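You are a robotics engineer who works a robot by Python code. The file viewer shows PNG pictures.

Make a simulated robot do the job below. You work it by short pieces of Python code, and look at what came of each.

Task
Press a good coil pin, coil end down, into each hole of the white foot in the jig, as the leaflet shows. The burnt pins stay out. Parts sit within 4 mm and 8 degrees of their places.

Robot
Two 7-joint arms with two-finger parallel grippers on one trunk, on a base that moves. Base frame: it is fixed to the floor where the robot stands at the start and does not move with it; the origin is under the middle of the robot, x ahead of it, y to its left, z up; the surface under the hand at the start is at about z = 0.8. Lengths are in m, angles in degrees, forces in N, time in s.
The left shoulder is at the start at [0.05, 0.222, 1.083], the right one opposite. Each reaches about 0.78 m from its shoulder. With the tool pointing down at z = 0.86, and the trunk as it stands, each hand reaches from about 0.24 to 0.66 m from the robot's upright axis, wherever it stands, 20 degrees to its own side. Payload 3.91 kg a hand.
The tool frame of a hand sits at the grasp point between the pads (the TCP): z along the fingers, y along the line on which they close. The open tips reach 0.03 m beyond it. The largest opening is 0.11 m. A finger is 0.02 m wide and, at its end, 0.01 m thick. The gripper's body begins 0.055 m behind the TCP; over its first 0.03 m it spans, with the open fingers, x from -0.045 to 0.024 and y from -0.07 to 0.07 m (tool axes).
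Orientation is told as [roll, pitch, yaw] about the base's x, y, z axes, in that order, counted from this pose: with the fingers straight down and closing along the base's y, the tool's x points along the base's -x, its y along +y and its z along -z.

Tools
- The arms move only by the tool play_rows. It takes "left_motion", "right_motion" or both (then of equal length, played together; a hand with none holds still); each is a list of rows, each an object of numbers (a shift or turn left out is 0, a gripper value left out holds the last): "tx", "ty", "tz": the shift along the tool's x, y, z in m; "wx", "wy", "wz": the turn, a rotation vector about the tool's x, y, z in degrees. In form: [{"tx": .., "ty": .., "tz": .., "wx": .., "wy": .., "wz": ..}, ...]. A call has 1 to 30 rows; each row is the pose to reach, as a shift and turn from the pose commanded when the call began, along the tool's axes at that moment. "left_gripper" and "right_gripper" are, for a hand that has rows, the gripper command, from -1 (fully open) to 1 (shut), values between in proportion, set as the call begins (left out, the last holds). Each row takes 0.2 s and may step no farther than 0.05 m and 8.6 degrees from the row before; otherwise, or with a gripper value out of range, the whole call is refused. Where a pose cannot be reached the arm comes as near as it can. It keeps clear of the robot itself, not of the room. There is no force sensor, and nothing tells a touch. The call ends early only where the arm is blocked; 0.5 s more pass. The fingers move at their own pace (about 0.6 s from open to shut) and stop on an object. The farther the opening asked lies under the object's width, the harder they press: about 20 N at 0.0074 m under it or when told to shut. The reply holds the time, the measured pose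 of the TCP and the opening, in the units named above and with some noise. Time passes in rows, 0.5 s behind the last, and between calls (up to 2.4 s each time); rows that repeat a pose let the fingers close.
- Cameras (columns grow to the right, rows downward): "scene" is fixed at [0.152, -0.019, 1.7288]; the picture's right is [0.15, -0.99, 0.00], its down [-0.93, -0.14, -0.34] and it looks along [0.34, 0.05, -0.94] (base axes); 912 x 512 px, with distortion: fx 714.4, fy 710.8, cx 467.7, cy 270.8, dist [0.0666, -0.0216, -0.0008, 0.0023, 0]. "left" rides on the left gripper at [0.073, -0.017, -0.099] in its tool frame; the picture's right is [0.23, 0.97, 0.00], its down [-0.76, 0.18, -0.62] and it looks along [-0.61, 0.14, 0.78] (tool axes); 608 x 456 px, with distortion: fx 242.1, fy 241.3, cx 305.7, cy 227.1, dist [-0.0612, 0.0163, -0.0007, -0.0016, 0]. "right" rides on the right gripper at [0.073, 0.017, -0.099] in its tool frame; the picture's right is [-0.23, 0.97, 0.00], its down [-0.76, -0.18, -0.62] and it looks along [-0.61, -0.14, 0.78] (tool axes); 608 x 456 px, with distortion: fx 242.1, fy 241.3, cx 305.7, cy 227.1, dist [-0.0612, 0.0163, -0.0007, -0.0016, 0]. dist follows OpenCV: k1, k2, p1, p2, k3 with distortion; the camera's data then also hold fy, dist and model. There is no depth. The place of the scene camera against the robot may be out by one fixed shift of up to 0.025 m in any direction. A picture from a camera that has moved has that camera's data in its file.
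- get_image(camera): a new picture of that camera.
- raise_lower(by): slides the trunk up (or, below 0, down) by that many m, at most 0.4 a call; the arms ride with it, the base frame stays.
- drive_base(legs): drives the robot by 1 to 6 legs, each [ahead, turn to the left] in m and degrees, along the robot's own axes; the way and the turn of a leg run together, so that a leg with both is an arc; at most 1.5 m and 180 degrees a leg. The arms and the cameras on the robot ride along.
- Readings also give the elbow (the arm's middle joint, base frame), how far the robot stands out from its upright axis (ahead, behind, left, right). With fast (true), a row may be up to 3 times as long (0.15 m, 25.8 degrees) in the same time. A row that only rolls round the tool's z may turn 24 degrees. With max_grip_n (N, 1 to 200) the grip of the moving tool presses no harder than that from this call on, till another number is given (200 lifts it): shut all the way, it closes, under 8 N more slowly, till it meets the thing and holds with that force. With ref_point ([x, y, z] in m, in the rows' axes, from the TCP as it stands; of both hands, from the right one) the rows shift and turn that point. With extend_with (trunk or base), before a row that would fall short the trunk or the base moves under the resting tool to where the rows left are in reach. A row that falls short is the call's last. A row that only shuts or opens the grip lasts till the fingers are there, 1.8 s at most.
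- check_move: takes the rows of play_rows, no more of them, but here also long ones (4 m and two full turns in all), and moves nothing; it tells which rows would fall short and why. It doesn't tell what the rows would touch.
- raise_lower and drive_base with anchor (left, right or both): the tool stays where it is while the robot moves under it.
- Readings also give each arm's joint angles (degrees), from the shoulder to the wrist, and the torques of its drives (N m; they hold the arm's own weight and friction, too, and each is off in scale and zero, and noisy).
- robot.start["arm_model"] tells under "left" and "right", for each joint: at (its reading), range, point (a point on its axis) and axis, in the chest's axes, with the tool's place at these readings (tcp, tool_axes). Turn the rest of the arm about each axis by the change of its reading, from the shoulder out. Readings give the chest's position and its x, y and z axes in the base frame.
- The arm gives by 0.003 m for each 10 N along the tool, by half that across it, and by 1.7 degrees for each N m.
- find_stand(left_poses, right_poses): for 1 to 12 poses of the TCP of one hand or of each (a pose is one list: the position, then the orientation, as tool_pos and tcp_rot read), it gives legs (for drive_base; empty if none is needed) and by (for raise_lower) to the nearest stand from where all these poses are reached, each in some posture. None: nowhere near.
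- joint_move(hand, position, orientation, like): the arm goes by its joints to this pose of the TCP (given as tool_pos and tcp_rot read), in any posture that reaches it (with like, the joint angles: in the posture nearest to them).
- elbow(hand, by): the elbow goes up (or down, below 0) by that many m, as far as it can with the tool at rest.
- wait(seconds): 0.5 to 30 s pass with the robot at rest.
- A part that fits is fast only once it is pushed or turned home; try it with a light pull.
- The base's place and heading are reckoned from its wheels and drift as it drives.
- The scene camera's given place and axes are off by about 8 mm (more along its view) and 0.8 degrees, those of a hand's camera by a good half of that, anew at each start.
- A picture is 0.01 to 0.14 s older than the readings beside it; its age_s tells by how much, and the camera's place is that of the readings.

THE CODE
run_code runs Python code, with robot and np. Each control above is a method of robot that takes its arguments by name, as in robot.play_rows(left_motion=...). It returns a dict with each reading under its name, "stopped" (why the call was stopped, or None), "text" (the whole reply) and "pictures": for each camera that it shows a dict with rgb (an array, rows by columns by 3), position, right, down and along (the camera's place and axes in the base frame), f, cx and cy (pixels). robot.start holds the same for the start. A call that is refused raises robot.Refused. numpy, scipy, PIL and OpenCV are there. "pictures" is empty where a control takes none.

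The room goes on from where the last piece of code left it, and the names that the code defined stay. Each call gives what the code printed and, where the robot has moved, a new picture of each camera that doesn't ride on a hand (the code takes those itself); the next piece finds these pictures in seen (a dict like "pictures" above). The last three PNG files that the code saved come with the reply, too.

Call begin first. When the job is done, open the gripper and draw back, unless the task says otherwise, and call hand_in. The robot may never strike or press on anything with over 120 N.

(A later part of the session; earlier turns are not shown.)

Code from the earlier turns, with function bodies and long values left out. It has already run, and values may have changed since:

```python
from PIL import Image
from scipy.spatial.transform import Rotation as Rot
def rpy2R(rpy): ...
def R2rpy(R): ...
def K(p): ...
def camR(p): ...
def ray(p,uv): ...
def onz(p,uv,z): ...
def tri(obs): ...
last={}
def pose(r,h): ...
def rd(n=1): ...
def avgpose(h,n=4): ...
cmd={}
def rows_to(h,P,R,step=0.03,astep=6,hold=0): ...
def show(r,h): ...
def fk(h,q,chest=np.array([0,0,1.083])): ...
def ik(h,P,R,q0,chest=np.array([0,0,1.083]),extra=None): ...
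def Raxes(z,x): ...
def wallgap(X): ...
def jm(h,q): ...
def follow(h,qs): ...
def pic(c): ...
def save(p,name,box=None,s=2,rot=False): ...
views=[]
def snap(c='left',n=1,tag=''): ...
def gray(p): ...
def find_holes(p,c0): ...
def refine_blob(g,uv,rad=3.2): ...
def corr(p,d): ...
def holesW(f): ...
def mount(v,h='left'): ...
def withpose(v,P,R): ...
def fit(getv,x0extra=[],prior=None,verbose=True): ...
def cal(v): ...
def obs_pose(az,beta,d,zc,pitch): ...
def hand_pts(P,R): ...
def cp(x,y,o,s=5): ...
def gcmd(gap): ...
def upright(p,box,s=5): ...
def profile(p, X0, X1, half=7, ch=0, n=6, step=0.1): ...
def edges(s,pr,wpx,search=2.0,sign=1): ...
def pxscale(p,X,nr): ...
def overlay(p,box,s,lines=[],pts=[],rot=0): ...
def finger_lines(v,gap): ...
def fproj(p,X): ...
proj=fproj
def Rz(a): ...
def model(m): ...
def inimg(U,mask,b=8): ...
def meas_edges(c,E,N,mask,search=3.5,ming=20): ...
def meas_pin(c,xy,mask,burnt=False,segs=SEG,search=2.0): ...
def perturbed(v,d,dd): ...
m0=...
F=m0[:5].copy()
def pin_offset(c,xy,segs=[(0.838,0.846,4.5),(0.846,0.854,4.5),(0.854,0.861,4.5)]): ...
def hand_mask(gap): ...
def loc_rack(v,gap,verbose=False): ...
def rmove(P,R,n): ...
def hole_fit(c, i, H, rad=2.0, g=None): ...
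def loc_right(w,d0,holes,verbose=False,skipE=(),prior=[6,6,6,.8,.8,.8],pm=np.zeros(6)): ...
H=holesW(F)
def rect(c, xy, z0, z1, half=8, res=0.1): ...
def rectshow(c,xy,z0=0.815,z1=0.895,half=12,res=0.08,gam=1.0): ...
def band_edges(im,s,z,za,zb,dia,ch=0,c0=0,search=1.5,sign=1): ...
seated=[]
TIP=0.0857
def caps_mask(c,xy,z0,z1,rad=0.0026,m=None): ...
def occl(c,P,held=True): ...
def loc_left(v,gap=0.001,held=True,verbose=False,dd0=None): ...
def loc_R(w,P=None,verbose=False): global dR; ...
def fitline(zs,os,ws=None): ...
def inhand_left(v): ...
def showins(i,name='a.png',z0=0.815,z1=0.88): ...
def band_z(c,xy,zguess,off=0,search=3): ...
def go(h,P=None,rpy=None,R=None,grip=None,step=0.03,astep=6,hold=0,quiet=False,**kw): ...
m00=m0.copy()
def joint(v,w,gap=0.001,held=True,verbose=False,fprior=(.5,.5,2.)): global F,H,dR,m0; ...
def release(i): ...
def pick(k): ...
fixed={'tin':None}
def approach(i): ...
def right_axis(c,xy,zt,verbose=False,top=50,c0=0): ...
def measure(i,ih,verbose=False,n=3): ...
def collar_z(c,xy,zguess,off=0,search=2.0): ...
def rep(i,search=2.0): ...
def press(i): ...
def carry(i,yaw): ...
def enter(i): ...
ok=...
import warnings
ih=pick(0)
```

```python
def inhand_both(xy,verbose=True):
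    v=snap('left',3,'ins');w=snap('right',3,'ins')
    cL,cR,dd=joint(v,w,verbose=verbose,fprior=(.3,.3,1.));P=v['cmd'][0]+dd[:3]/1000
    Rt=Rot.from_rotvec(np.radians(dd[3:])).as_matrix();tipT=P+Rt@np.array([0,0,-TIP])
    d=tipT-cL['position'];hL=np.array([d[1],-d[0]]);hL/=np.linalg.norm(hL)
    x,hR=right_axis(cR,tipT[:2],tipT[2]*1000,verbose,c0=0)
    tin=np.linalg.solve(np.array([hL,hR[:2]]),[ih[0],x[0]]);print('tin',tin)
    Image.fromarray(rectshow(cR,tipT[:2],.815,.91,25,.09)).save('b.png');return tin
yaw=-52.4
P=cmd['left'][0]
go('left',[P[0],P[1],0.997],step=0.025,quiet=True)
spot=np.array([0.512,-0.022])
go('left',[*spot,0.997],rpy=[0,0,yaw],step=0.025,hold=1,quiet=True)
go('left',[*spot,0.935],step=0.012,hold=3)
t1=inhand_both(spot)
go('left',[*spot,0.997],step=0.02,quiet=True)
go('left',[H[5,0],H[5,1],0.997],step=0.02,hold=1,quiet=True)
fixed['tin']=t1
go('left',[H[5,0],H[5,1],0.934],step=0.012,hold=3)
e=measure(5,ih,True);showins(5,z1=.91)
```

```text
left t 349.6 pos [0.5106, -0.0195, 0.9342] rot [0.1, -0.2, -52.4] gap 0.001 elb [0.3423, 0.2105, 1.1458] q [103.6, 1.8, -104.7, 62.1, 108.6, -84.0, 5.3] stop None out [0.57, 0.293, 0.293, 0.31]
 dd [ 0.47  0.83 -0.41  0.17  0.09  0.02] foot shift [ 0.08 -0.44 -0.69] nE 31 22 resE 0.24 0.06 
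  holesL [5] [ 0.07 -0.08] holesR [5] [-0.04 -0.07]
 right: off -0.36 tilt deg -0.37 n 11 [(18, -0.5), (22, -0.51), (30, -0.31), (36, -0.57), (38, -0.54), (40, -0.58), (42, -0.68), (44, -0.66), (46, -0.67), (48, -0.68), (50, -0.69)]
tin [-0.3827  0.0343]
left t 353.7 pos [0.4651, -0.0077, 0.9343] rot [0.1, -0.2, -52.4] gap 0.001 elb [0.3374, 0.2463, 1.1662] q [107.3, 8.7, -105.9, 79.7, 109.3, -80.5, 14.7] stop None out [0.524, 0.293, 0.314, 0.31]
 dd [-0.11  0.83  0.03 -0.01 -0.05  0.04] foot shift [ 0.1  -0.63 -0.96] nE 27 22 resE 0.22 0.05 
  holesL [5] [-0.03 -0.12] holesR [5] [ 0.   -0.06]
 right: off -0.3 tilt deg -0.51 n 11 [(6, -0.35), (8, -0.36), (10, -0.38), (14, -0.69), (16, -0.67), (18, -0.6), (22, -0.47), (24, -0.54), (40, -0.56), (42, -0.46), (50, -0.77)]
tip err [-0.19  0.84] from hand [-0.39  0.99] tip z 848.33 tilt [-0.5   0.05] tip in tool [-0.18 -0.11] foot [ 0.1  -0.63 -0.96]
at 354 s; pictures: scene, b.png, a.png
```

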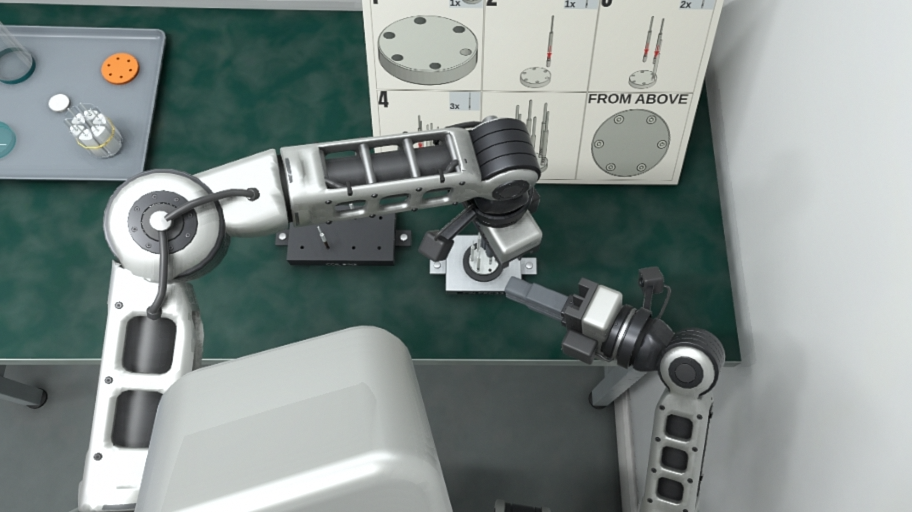

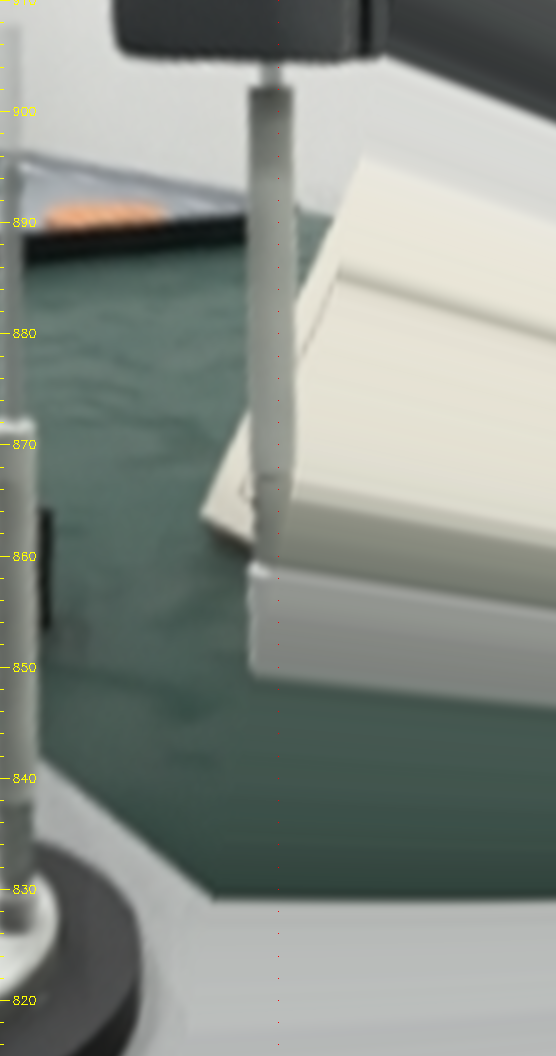

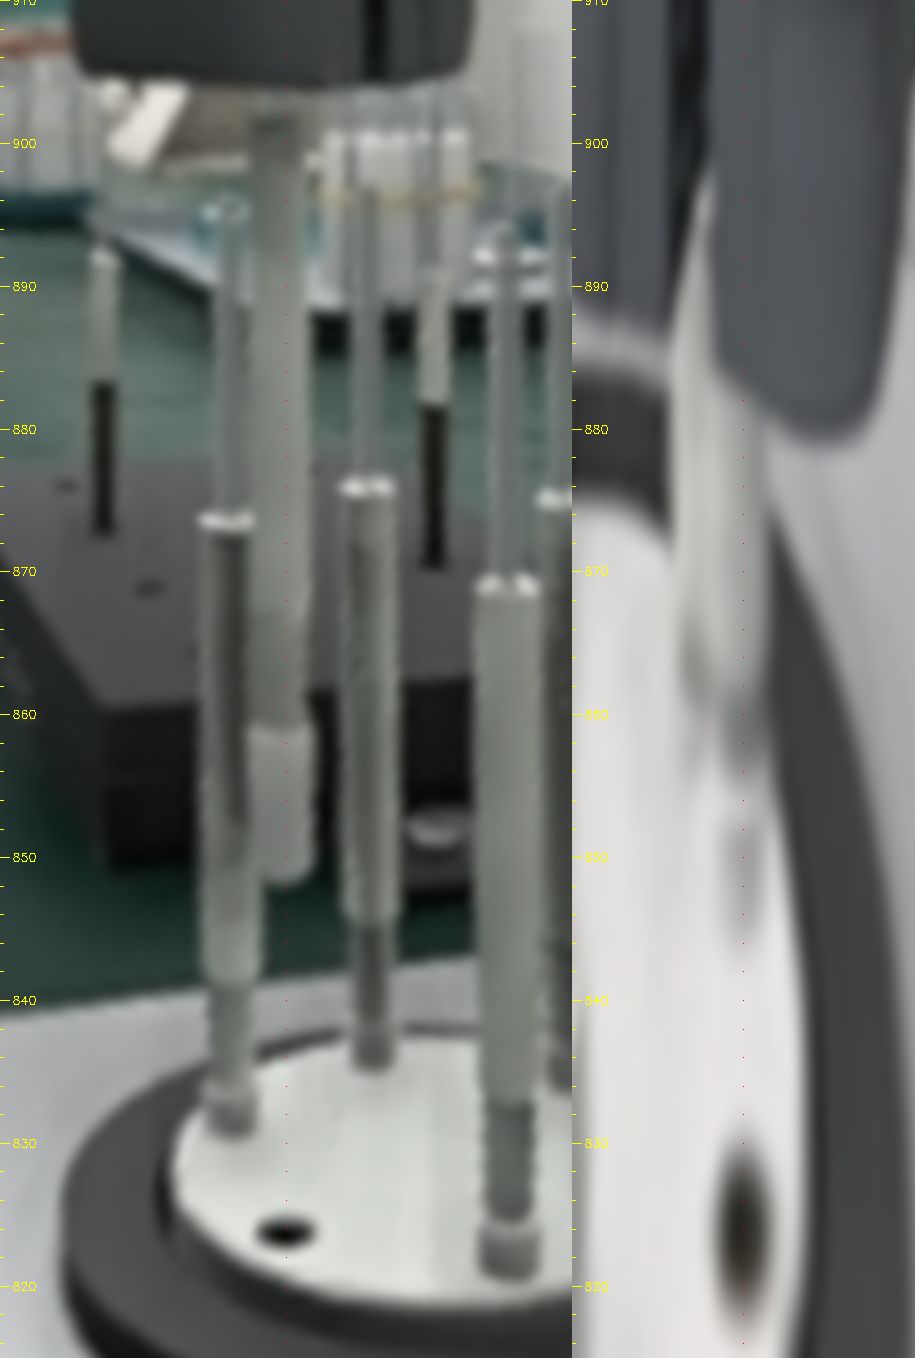

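```python
fixed['tin']=np.array([-0.28,-0.04]);e=last['eh']+fixed['tin']
go('left',np.r_[cmd['left'][0][:2]-0.5*e/1000,0.929],step=0.0015,hold=3,quiet=True);e=measure(5,ih)
if np.linalg.norm(e)<1.0:
    go('left',np.r_[cmd['left'][0][:2]-0.4*e/1000,0.919],step=0.0015,hold=3,quiet=True);e=measure(5,ih,True);rep(5)
showins(5,z1=.91);save(views[-2],'b.png',(230,100,400,280),6)
```

```text
tip err [-0.07 -0.19] from hand [-0.03 -0.22] tip z 843.76 tilt [-0.06 -0.28] tip in tool [-0.32 -0.01] foot [ 0.07 -0.58 -0.88]
 dd [0.15 0.24 0.52 0.01 0.02 0.04] foot shift [ 0.07 -0.58 -1.17] nE 26 22 resE 0.25 0.05 
  holesL [] [] holesR [5] [-0.02 -0.01]
 right: off -0.02 tilt deg -0.09 n 16 [(4, -0.1), (8, -0.02), (10, 0.04), (14, -0.29), (16, -0.27), (18, -0.2), (22, -0.0), (24, -0.01), (26, -0.01), (28, -0.05), (30, -0.1), (32, -0.1), (34, -0.09), (36, -0.1), (38, -0.1), (42, 0.03)]
tip err [-0.03 -0.03] from hand [ 0.09 -0.12] tip z 833.82 tilt [-0.12 -0.2 ] tip in tool [-0.4   0.05] foot [ 0.07 -0.58 -1.17]
   cmd z 919.00  hand z 919.52  band 851.91 collar 843.86  hand-collar 75.66  depth -10.01 torq [16.46, 1.62, 7.42, -1.71] gap 0.001
at 357 s; pictures: scene, a.png, b.png
```

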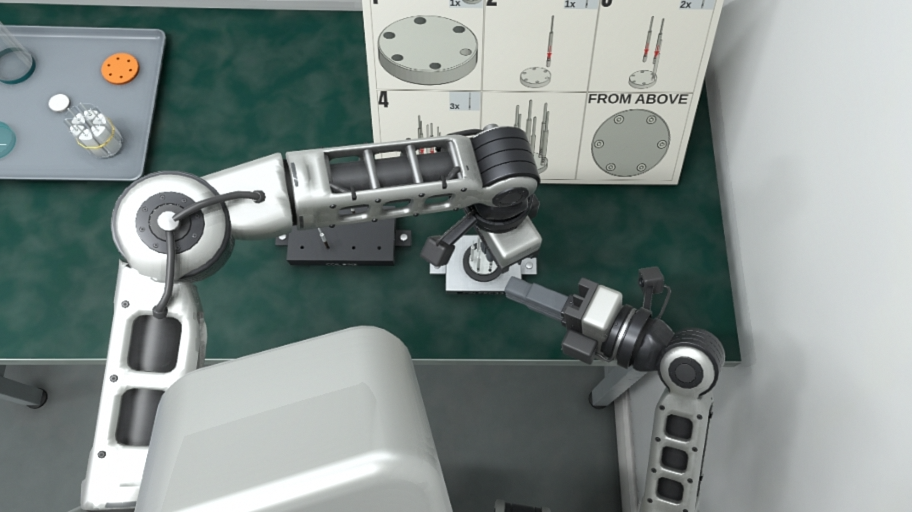

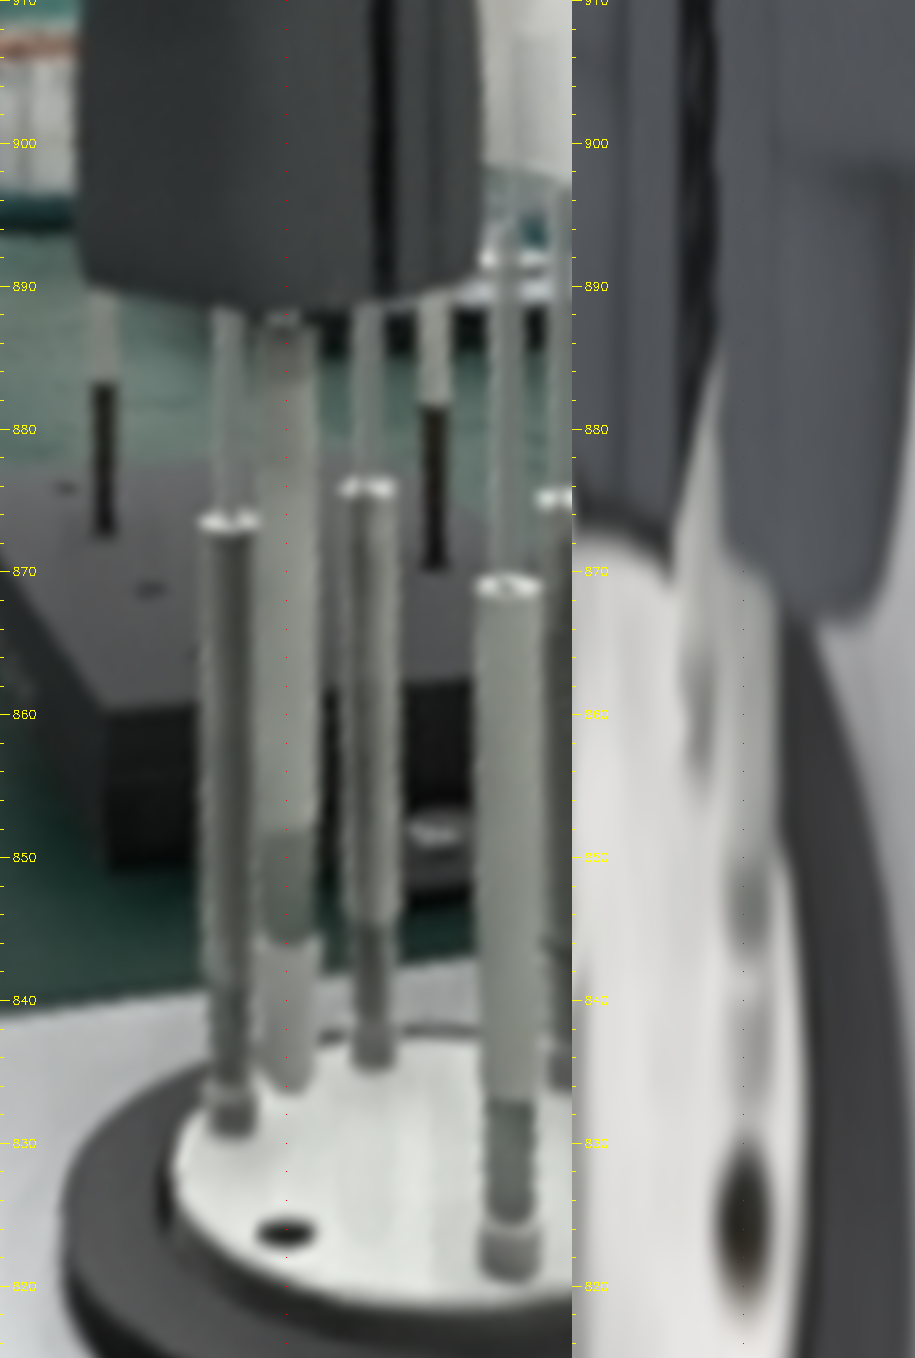

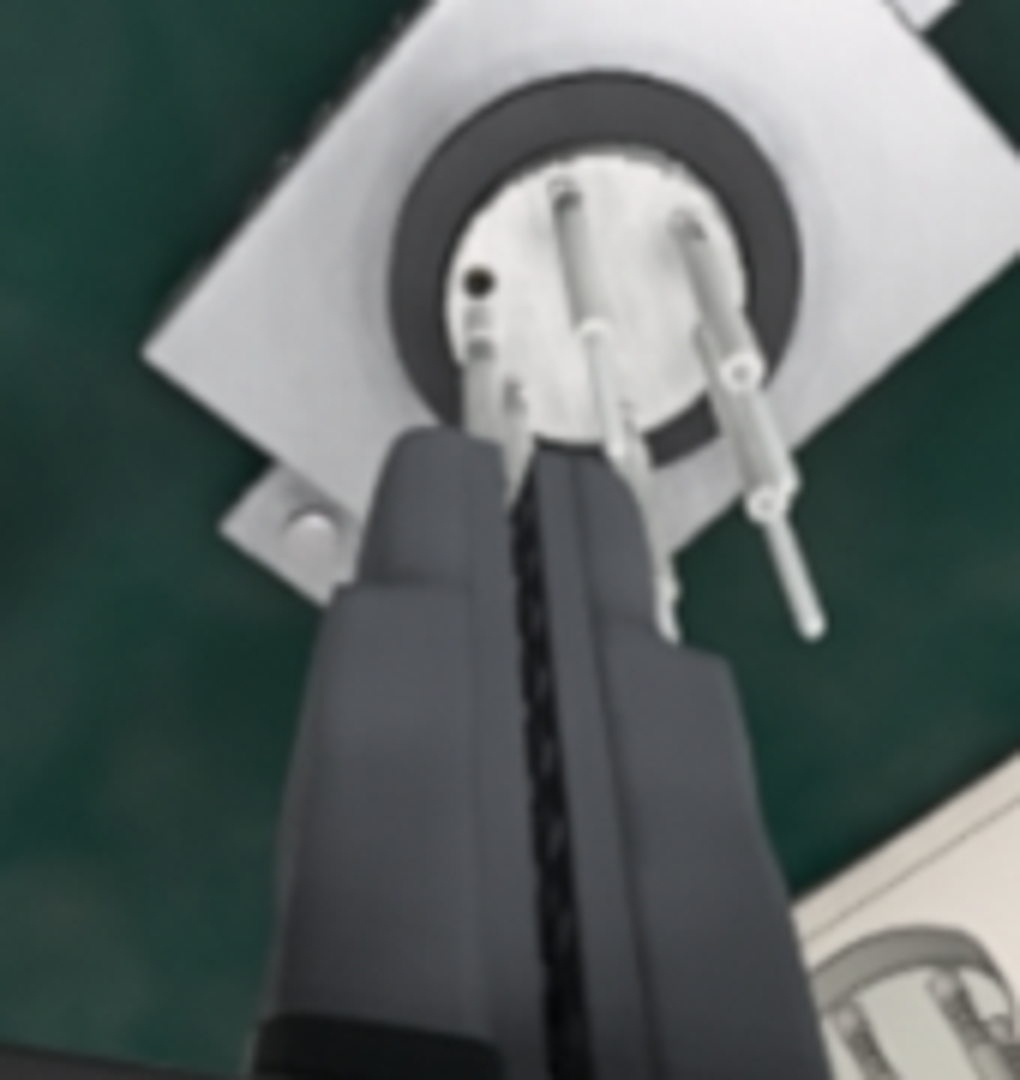

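```python
e=last['e']
go('left',cmd['left'][0]-np.r_[0.3*e/1000,last['tipz']-0.828],step=0.0012,hold=3,quiet=True);e=measure(5,ih)
for j in range(7):
    if np.linalg.norm(e)<0.42: break
    go('left',cmd['left'][0]-np.r_[0.4*e/1000,0.5*(last['tipz']-0.8275)],step=0.0003,hold=3,quiet=True);e=measure(5,ih)
rep(5);showins(5,z1=.9)
if np.linalg.norm(e)<0.45:
    ok=enter(5);print(ok)
    if ok: showins(5,'b.png',z1=.9);ok=press(5)
```

```text
tip err [ 0.28 -0.1 ] from hand [ 0.18 -0.03] tip z 827.72 tilt [-0.46  0.04] tip in tool [-0.18 -0.11] foot [ 0.1  -0.65 -1.17]
   cmd z 913.18  hand z 913.42  band 845.88 collar 837.66  hand-collar 75.76  depth -3.80 torq [16.15, 1.23, 7.39, -1.71] gap 0.001
tip err [ 0.22 -0.47] from hand [ 0.46 -0.64] tip z 822.31 tilt [ 0.16 -0.41] tip in tool [-0.51  0.13] foot [-0.22 -0.71 -1.17]
   cmd z 906.66  hand z 908.01  band 840.44 collar 832.30  hand-collar 75.70  depth 1.55 torq [14.28, 1.16, 6.08, -1.3] gap 0.001
False
at 362 s; pictures: scene, a.png
```

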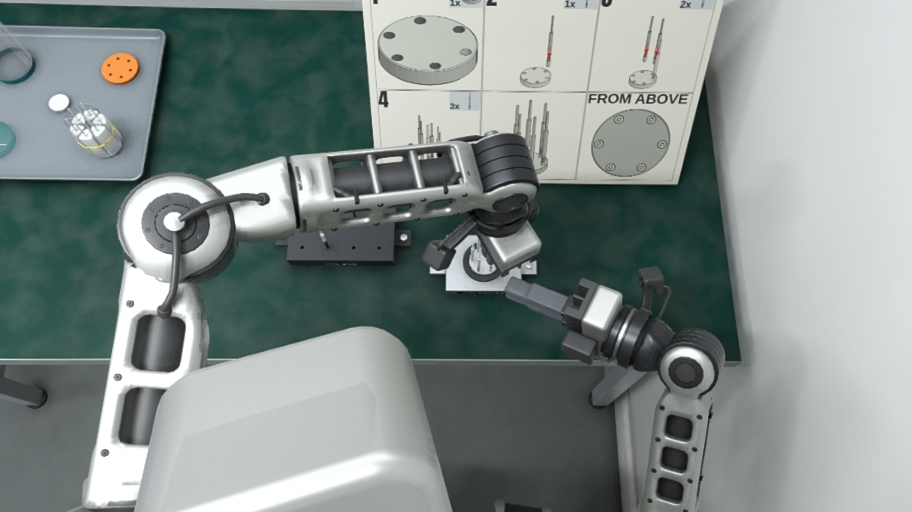

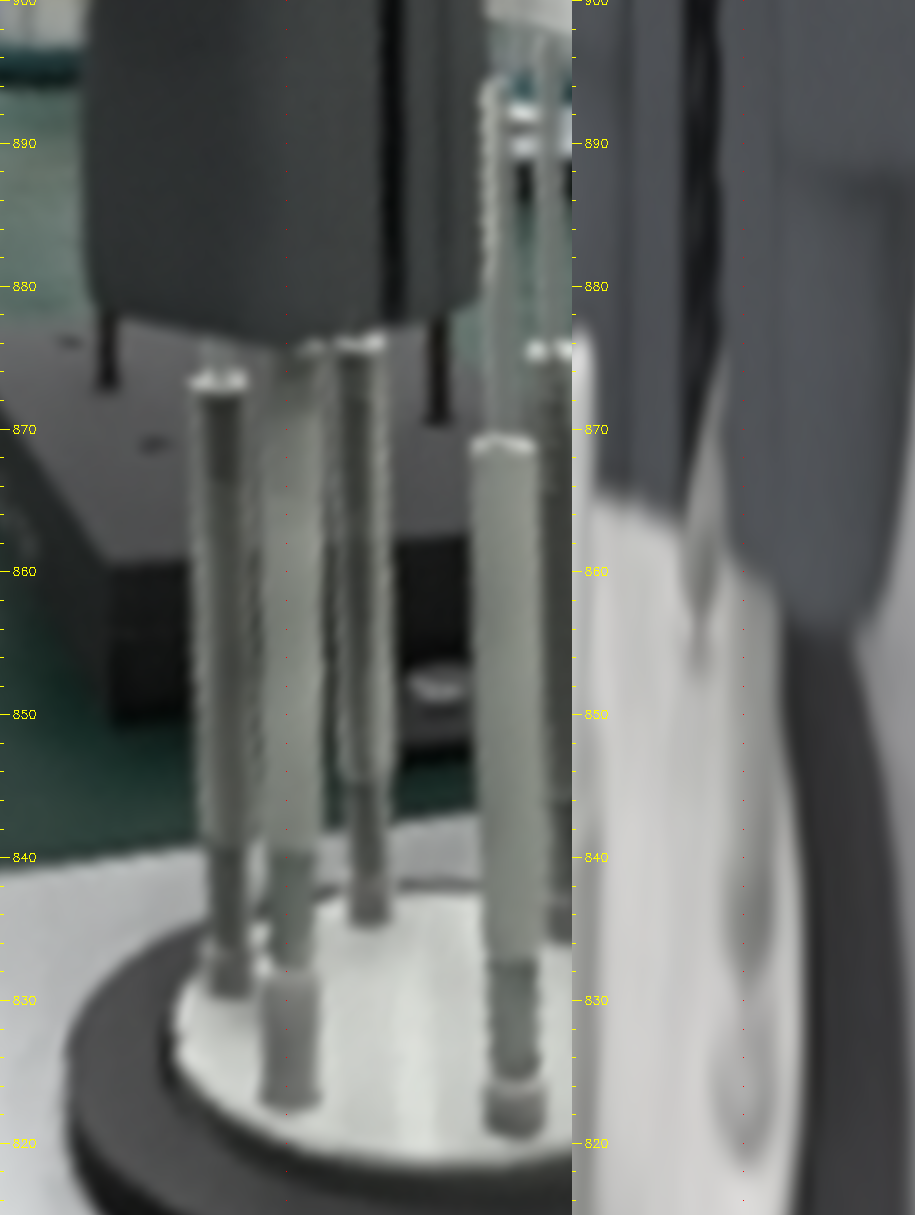

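```python
ok=press(5);print(ok)
```

```text
tip err [ 0.34 -0.39] from hand [ 0.55 -0.54] tip z 821.25 tilt [ 0.18 -0.45] tip in tool [-0.49  0.11] foot [-0.28 -0.83 -1.17]
   cmd z 905.16  hand z 906.95  band 839.26 collar 831.38  hand-collar 75.57  depth 2.47 torq [13.63, 0.89, 5.73, -1.26] gap 0.001
tip err [ 0.4  -0.39] from hand [ 0.59 -0.54] tip z 820.71 tilt [ 0.11 -0.4 ] tip in tool [-0.48  0.1 ] foot [-0.28 -0.89 -1.17]
   cmd z 903.66  hand z 906.41  band 838.87 collar 830.86  hand-collar 75.56  depth 3.00 torq [13.27, 0.82, 5.44, -1.32] gap 0.001
tip err [ 0.48 -0.49] from hand [ 0.72 -0.66] tip z 818.78 tilt [ 0.05 -0.37] tip in tool [-0.51  0.13] foot [-0.3  -0.81 -1.17]
   cmd z 902.16  hand z 904.48  band 837.09 collar 828.83  hand-collar 75.65  depth 5.03 torq [13.36, 0.96, 5.48, -1.13] gap 0.001
tip err [ 0.45 -0.36] from hand [ 0.73 -0.56] tip z 817.21 tilt [ 0.19 -0.45] tip in tool [-0.56  0.16] foot [-0.29 -0.87 -1.17]
   cmd z 900.66  hand z 902.91  band 835.51 collar 827.33  hand-collar 75.58  depth 6.52 torq [13.46, 1.01, 5.54, -1.26] gap 0.001
tip err [ 0.42 -0.42] from hand [ 0.68 -0.6 ] tip z 816.25 tilt [ 0.15 -0.42] tip in tool [-0.54  0.14] foot [-0.23 -0.8  -1.17]
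   cmd z 899.16  hand z 901.95  band 834.30 collar 826.14  hand-collar 75.81  depth 7.72 torq [12.13, 0.97, 4.54, -1.12] gap 0.001
tip err [ 0.48 -0.49] from hand [ 0.68 -0.64] tip z 816.21 tilt [ 0.08 -0.37] tip in tool [-0.48  0.11] foot [-0.3  -0.77 -1.17]
   cmd z 897.66  hand z 901.91  band 834.22 collar 826.13  hand-collar 75.78  depth 7.72 torq [11.89, 0.93, 4.31, -0.86] gap 0.001
tip err [ 0.49 -0.63] from hand [ 0.44 -0.6 ] tip z 815.54 tilt [-0.23 -0.19] tip in tool [-0.24 -0.07] foot [-0.34 -0.66 -1.17]
   cmd z 896.16  hand z 901.24  band 834.30 collar 826.13  hand-collar 75.11  depth 7.72 torq [10.76, 0.39, 3.68, -0.84] gap 0.001
True
at 375 s; pictures: scene, a.png
```

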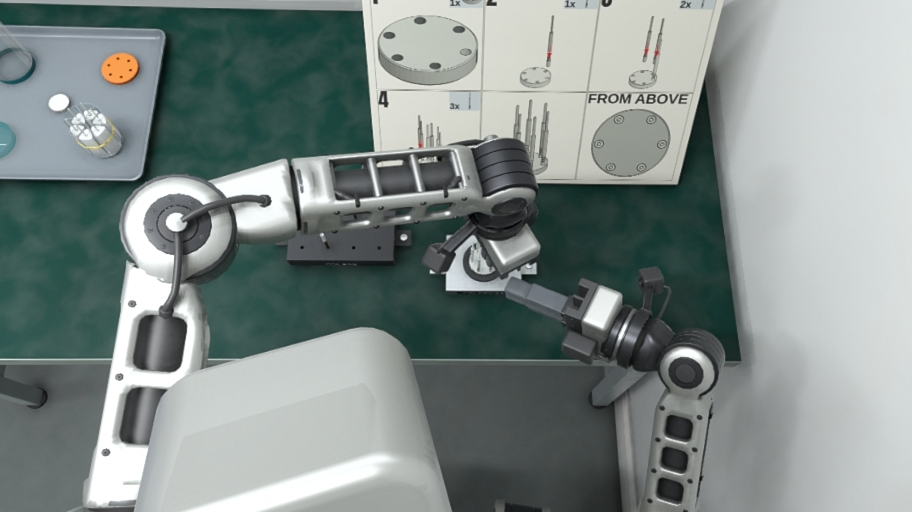

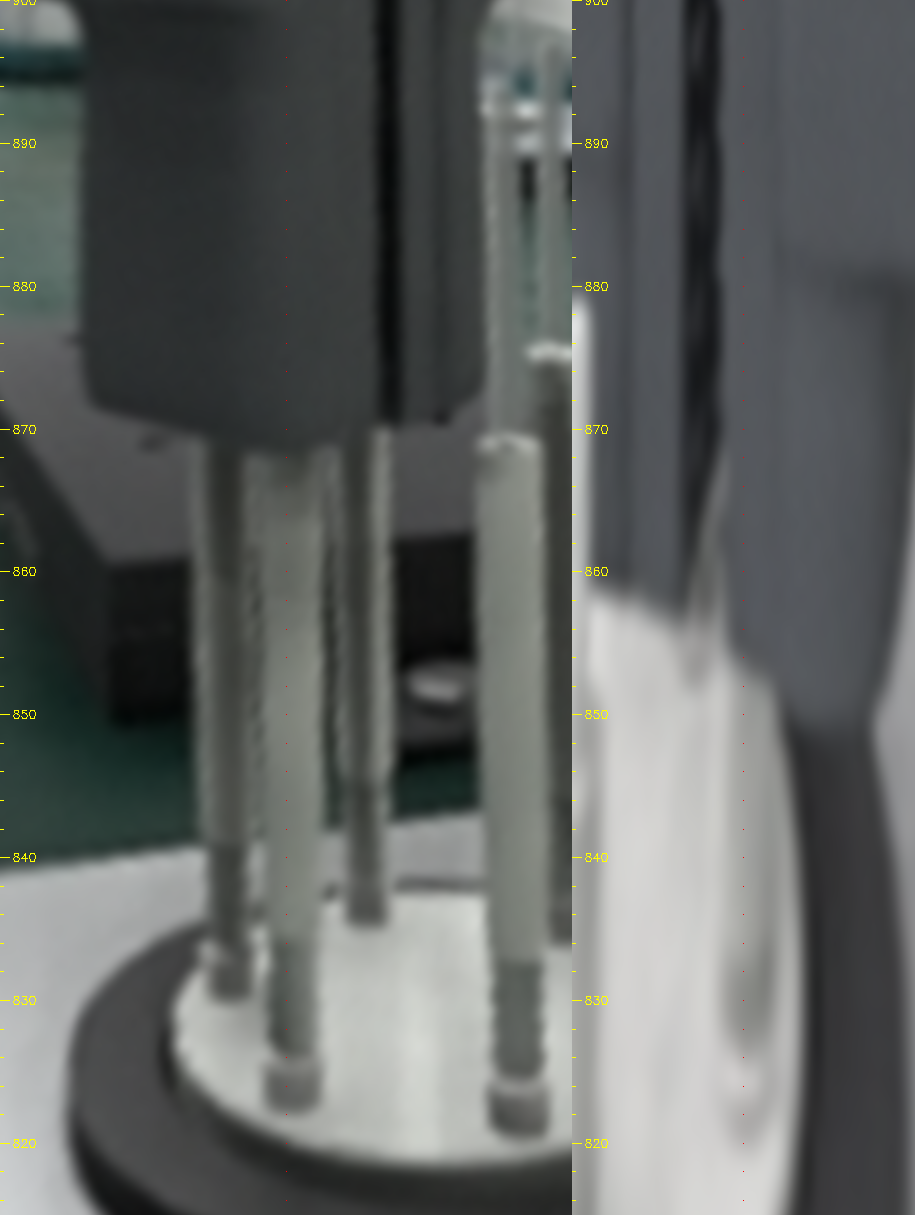

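```python
P=cmd['left'][0].copy()
go('left',[P[0],P[1],0.901],step=0.001,hold=1,quiet=True)
go('left',grip=gcmd(0.011),hold=4,quiet=True)
go('left',[P[0],P[1],0.93],step=0.002,quiet=True)
go('left',[P[0],P[1],0.96],step=0.01,hold=1)
seated.append(5)
w=snap('right',4,'chk');cR=loc_R(w,None,True)
Image.fromarray(rectshow(cR,F[:2]/1000,0.81,0.91,30,0.1)).save('b.png')
fin=[]
go('left',[0.47,0.03,1.0],rpy=[0,0,0],grip=-1,hold=2,quiet=True)
for Pp,o in [([0.46,0.02,0.98],[0,0,0]),([0.46,0.05,0.96],[0,0,-35]),([0.48,0.06,0.95],[0,0,-80]),([0.50,0.04,0.95],[0,0,-125])]:
    r=go('left',Pp,rpy=o,hold=3);fin.append(snap('left',4,'fin'))
def crop_at(v,X,hw=55,s=4):
    u=proj(cal(v),X)[0].astype(int);return overlay(v,(u[0]-hw,u[1]-hw,u[0]+hw,u[1]+hw),s,rot=2)
Image.fromarray(np.hstack([crop_at(v,[.478,.001,.86]) for v in fin])).save('a.png')
```

```text
left t 385.6 pos [0.4651, -0.0089, 0.9608] rot [0.1, -0.3, -52.2] gap 0.0106 elb [0.3315, 0.2451, 1.1743] q [109.0, 8.5, -103.5, 78.3, 110.4, -83.8, 14.1] stop None out [0.524, 0.293, 0.312, 0.31]
 R d [-0.82  1.5   5.89  0.29 -0.09  0.05] []
left t 388.7 pos [0.461, 0.0206, 0.9809] rot [0.2, 0.0, 0.0] gap 0.11 elb [0.3187, 0.2682, 1.1987] q [115.0, 12.8, -107.9, 82.4, 115.9, -82.3, 64.0] stop None out [0.507, 0.293, 0.336, 0.31]
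left t 390.6 pos [0.4612, 0.0502, 0.9602] rot [0.0, -0.2, -35.1] gap 0.11 elb [0.3197, 0.2972, 1.1857] q [111.8, 18.9, -107.0, 87.8, 111.2, -81.6, 29.3] stop None out [0.512, 0.293, 0.367, 0.31]
left t 392.9 pos [0.4809, 0.0617, 0.9494] rot [-0.3, -0.2, -80.2] gap 0.11 elb [0.3255, 0.3036, 1.1588] q [106.8, 19.6, -103.1, 83.4, 106.9, -84.7, -18.9] stop None out [0.551, 0.293, 0.371, 0.31]
left t 395.2 pos [0.4993, 0.0409, 0.9498] rot [0.0, 0.0, -124.9] gap 0.11 elb [0.3386, 0.2771, 1.1519] q [103.5, 14.5, -100.0, 75.1, 104.3, -87.1, -65.8] stop None out [0.564, 0.293, 0.344, 0.31]
at 395 s; pictures: scene, b.png, a.png
```

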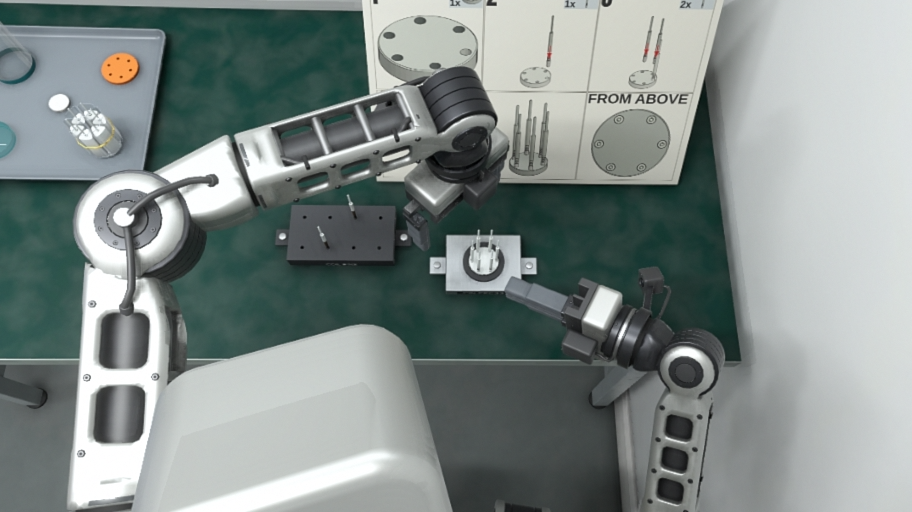

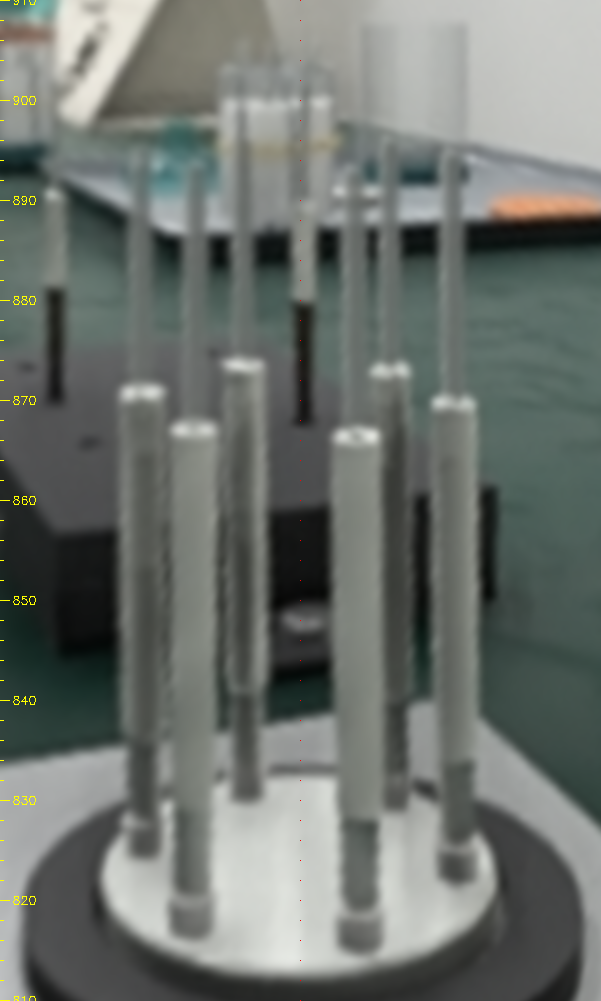

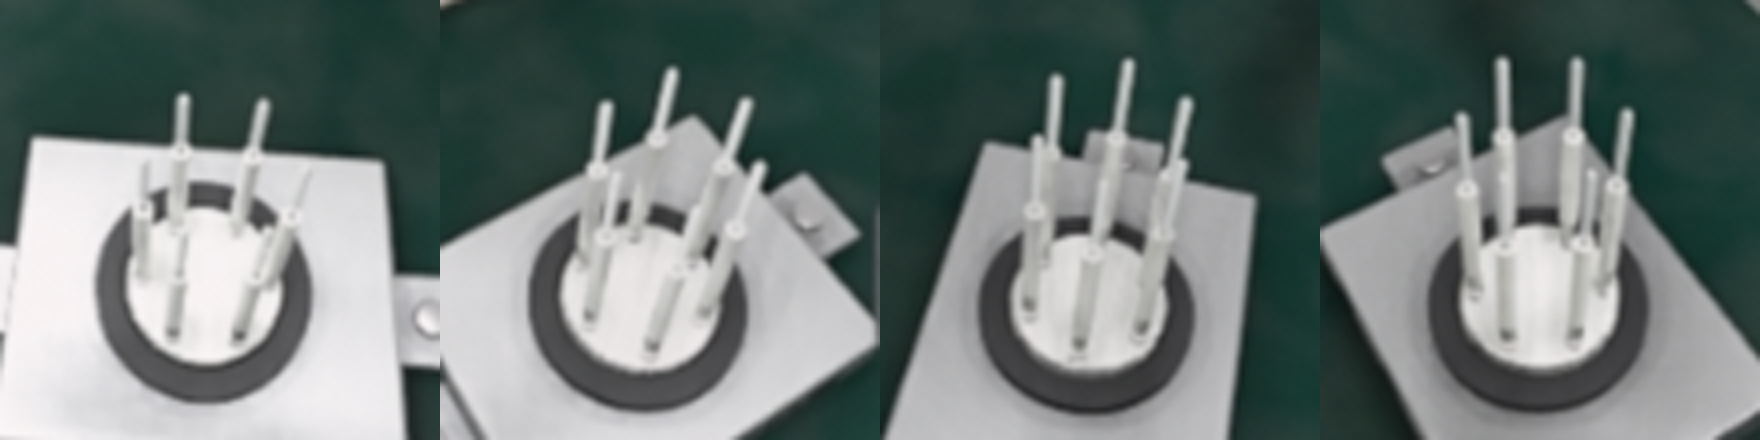

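```python
w=snap('right',6,'chk');cR=loc_R(w,None)
m1=m0.copy();m1[3]+=2.3;H1=model(m1)[0];ims=[]
for j in range(6):
    im,s,z,h=rect(cR,H1[j,:2],0.864,0.876,half=3.5);g=im.mean(2);wt=np.clip(g-0.8*g.max(),0,None)
    zs=(wt.sum(1)*z).sum()/wt.sum();os_=(wt.sum(0)*s).sum()/wt.sum()
    print('pin',j,'shoulder z %.2f  side offset %.2f mm -> lean %.1f deg'%(zs,os_,np.degrees(os_/50)))
    ims.append(rectshow(cR,H1[j,:2],0.818,0.90,6,0.08))
Image.fromarray(np.hstack(ims)).save('a.png');print('foot shift',(m0-m00)[[0,1]])
```

```text
pin 0 shoulder z 870.30  side offset 0.01 mm -> lean 0.0 deg
pin 1 shoulder z 870.20  side offset -0.70 mm -> lean -0.8 deg
pin 2 shoulder z 870.24  side offset -0.07 mm -> lean -0.1 deg
pin 3 shoulder z 870.15  side offset -0.45 mm -> lean -0.5 deg
pin 4 shoulder z 869.94  side offset -0.32 mm -> lean -0.4 deg
pin 5 shoulder z 870.53  side offset -0.01 mm -> lean -0.0 deg
foot shift [-0.3418 -0.656 ]
at 395 s; pictures: a.png
```

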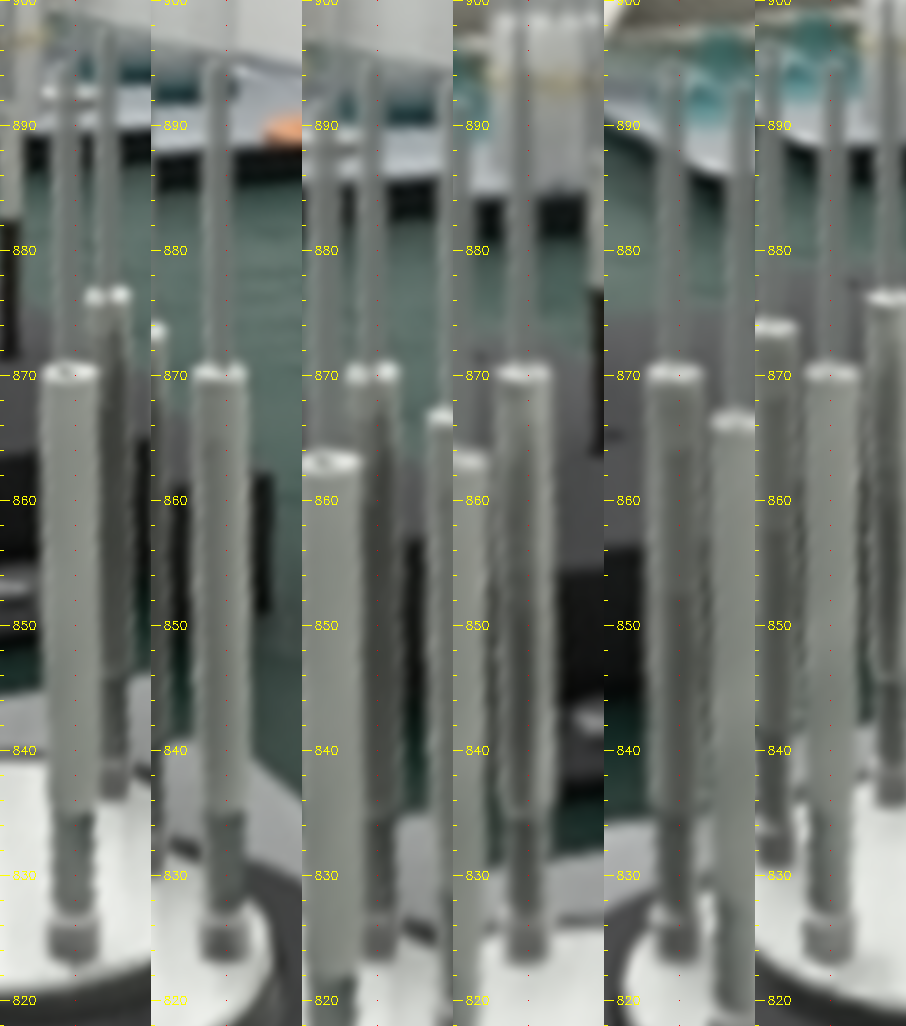

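```python
r=go('left',[0.47,0.08,1.03],rpy=[0,0,-60],quiet=True)
r=go('left',[0.42,0.28,1.08],rpy=[0,0,0],grip=-1)
P,R=cmd['right'];wr=P-0.19*R[:,2]
R2=Raxes([np.cos(np.radians(60)),np.sin(np.radians(60)),0.15],[np.sin(np.radians(60)),-np.cos(np.radians(60)),0])
ok=rmove(wr+[-0.015,0.005,0.02]+0.19*R2[:,2],R2,5)
R3=Raxes([np.cos(np.radians(38)),np.sin(np.radians(38)),0.3],[np.sin(np.radians(38)),-np.cos(np.radians(38)),0])
if ok: ok=rmove(wr+[-0.03,0.01,0.02]+0.19*R3[:,2],R3,6)
if ok: r=go('right',grip=-1,hold=4)
```

```text
left t 400.2 pos [0.4201, 0.2802, 1.0804] rot [-0.3, 0.0, 0.2] gap 0.11 elb [0.1954, 0.4494, 1.203] q [131.8, 54.0, -110.3, 96.8, 115.6, -101.4, 41.2] stop None out [0.468, 0.293, 0.521, 0.31]
[ 0.1097 -0.2576  0.7943] 0.084 [7.3, 6.1, -0.2, 121.0, 75.3, -75.7, -137.3] [0.468, 0.293, 0.521, 0.301]
[ 0.108  -0.2416  0.7898] 0.1 [6.8, 3.7, 1.5, 122.5, 75.5, -73.9, -137.5] [0.468, 0.293, 0.521, 0.293]
[ 0.1061 -0.232   0.7909] 0.11 [7.0, 2.1, 2.3, 123.5, 75.9, -71.3, -137.0] [0.468, 0.293, 0.521, 0.293]
[ 0.1055 -0.2235  0.7892] 0.119 [7.0, 0.4, 3.0, 124.5, 76.4, -68.6, -137.1] [0.468, 0.293, 0.521, 0.293]
[ 0.1106 -0.2138  0.7905] 0.128 [7.4, -2.2, 3.9, 125.2, 76.2, -66.7, -137.0] [0.468, 0.293, 0.521, 0.293]
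[ 0.1052 -0.2063  0.7899] 0.136 [6.8, -3.2, 4.3, 125.9, 73.9, -63.9, -137.5] [0.468, 0.293, 0.521, 0.293]
[ 0.1025 -0.2077  0.7885] 0.135 [6.4, -3.0, 4.3, 126.6, 72.7, -60.5, -137.6] [0.468, 0.293, 0.521, 0.293]
[ 0.1005 -0.2106  0.7879] 0.132 [5.6, -2.3, 3.9, 127.1, 71.5, -56.2, -137.5] [0.473, 0.293, 0.521, 0.293]
[ 0.1003 -0.2053  0.7889] 0.138 [5.6, -3.6, 4.3, 127.7, 68.6, -53.8, -137.0] [0.48, 0.293, 0.521, 0.293]
[ 0.0999 -0.2072  0.7912] 0.136 [5.7, -3.3, 3.9, 128.0, 66.3, -50.1, -135.8] [0.488, 0.293, 0.521, 0.293]
[ 0.095  -0.2072  0.7899] 0.137 [5.0, -3.2, 3.1, 128.2, 64.2, -45.7, -135.7] [0.493, 0.293, 0.521, 0.293]
right t 408.7 pos [0.4625, -0.1158, 1.0247] rot [-106.7, 0.1, 128.0] gap 0.11 elb [0.095, -0.2072, 0.7899] q [5.0, -3.2, 3.1, 128.2, 64.2, -45.7, -135.7] stop None out [0.505, 0.293, 0.521, 0.293]
at 409 s; pictures: scene
```

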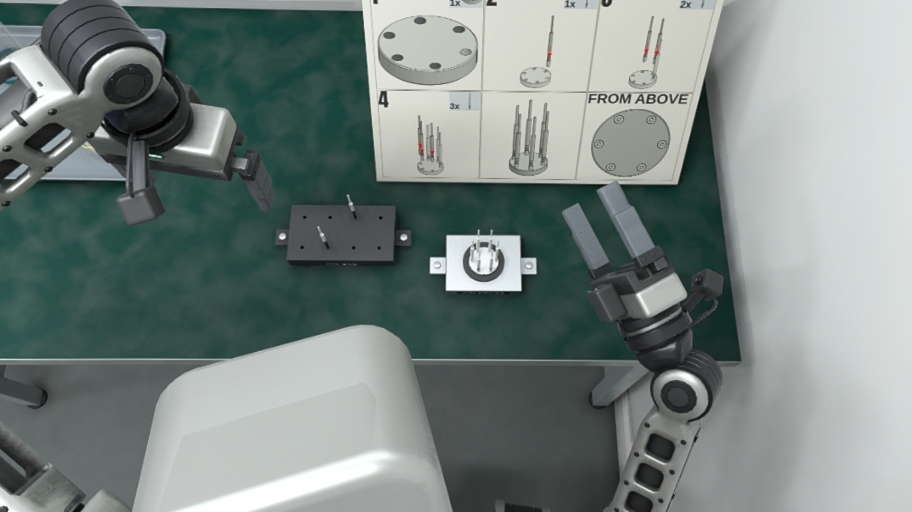

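```python
robot.wait(seconds=3)
s=snap('scene',3,'end');save(s,'a.png',(260,170,560,310),6)
l=snap('left',3,'end');save(l,'b.png',(0,60,400,260),4,rot=True)
```

```text
at 412 s; pictures: scene, a.png, b.png
```

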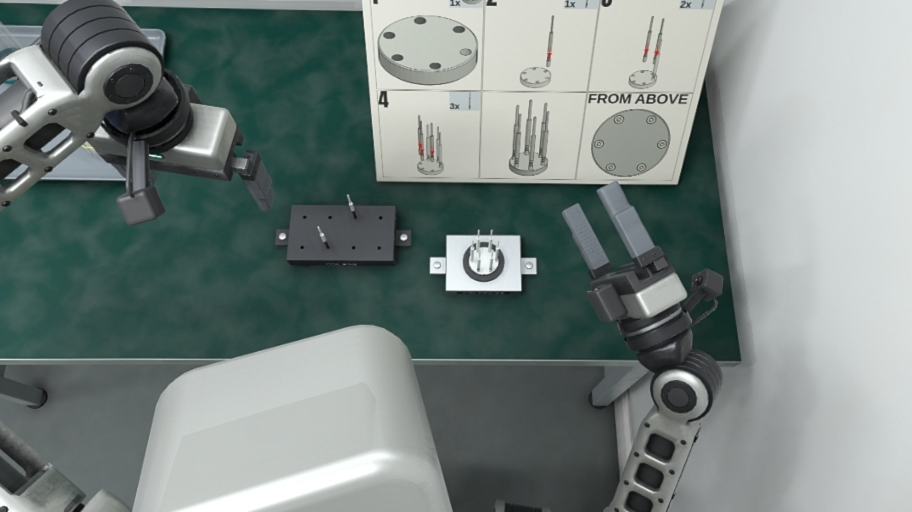

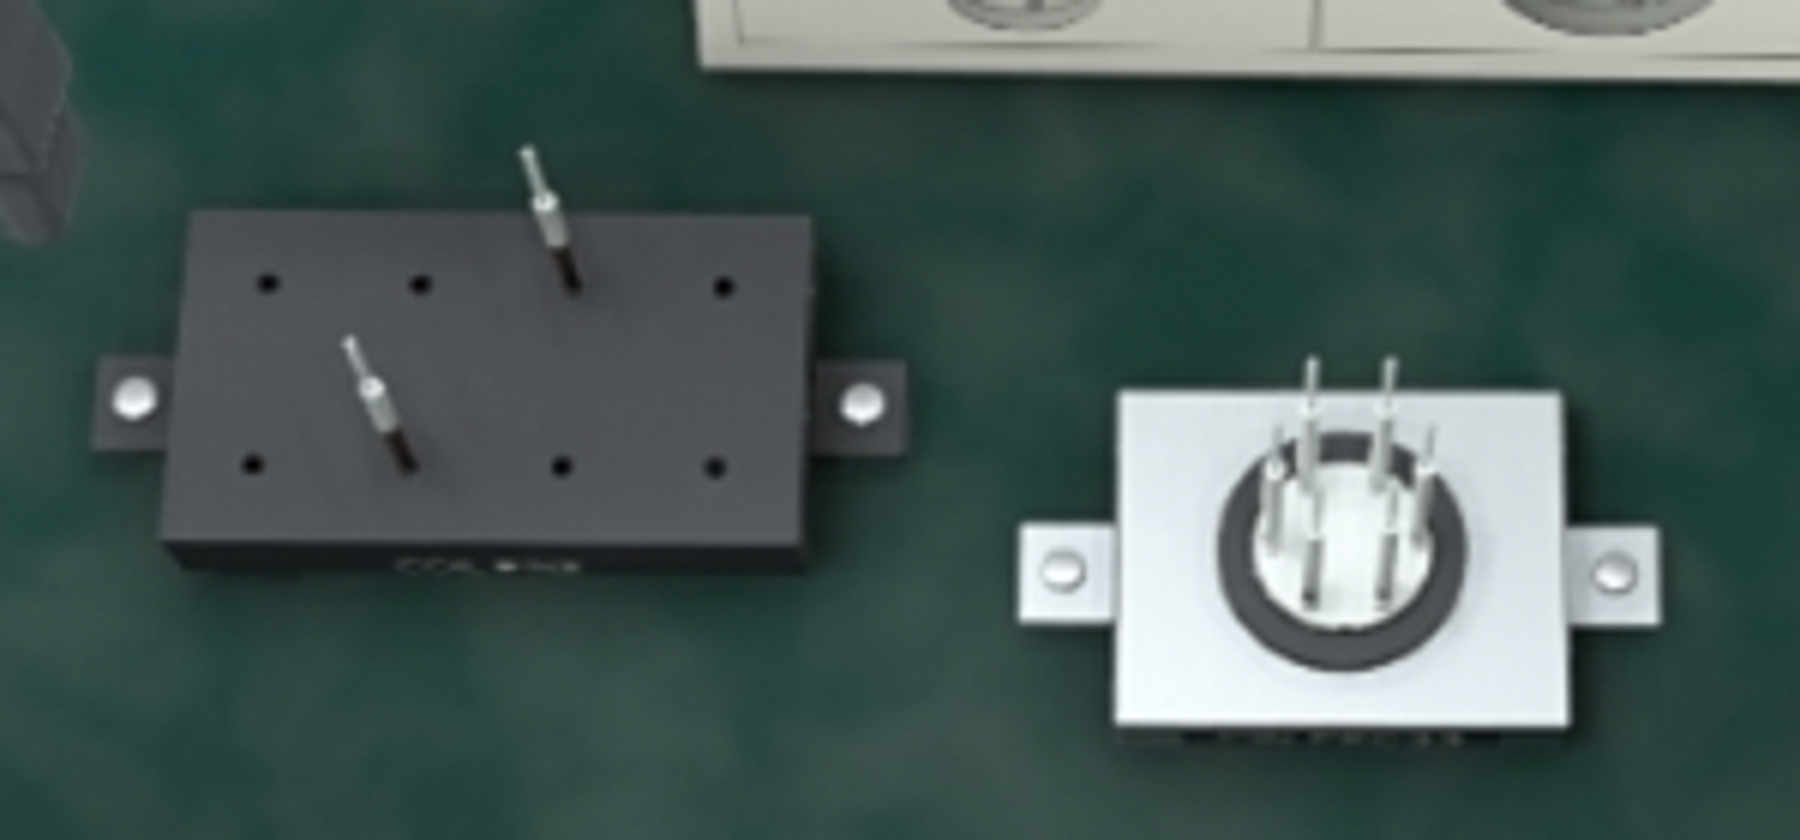

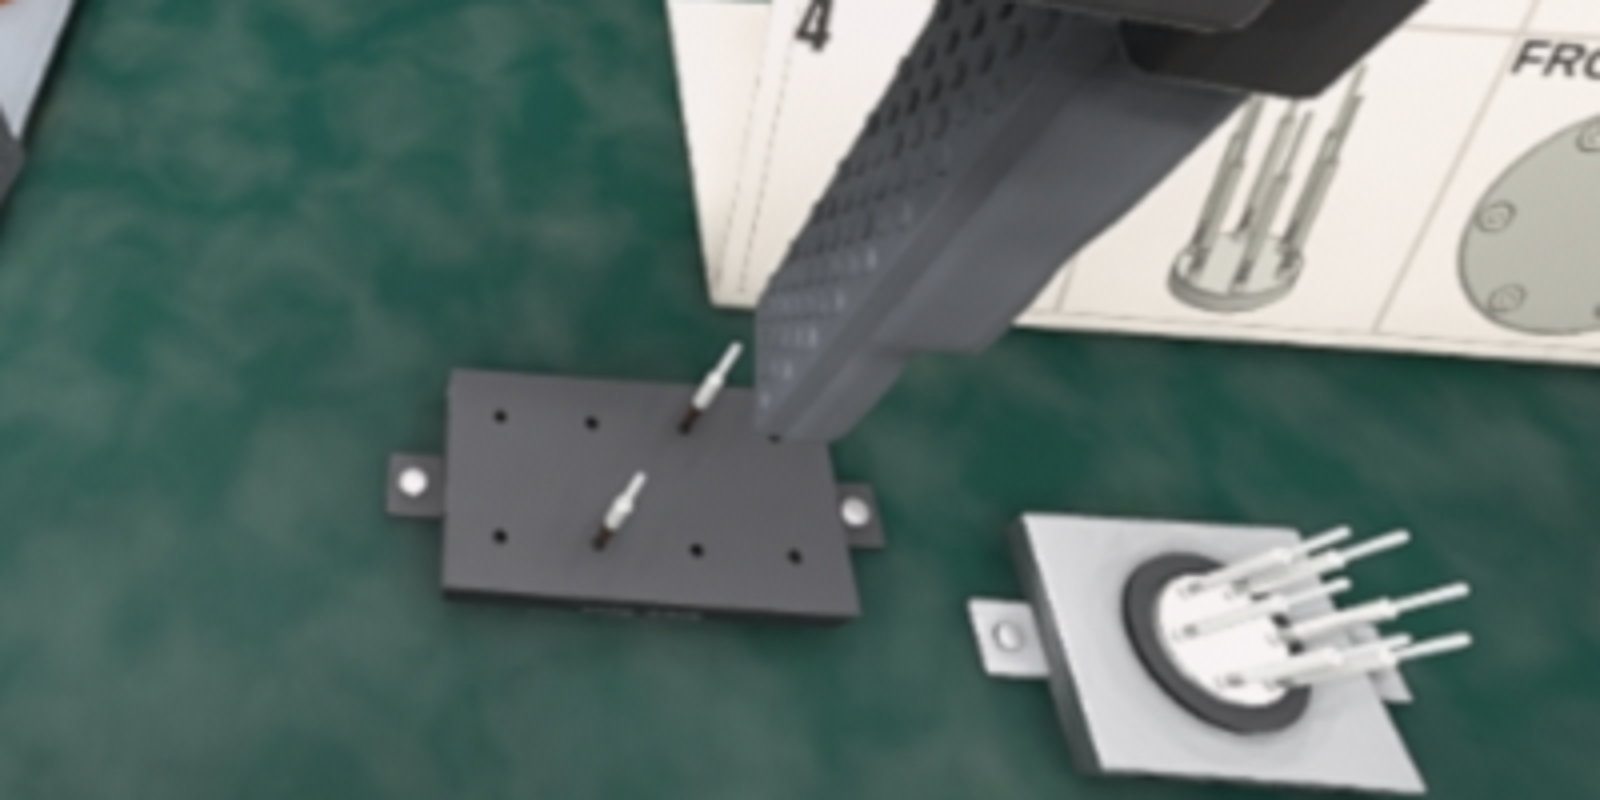

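Request:
hand_in()

```text
Handed in.
```

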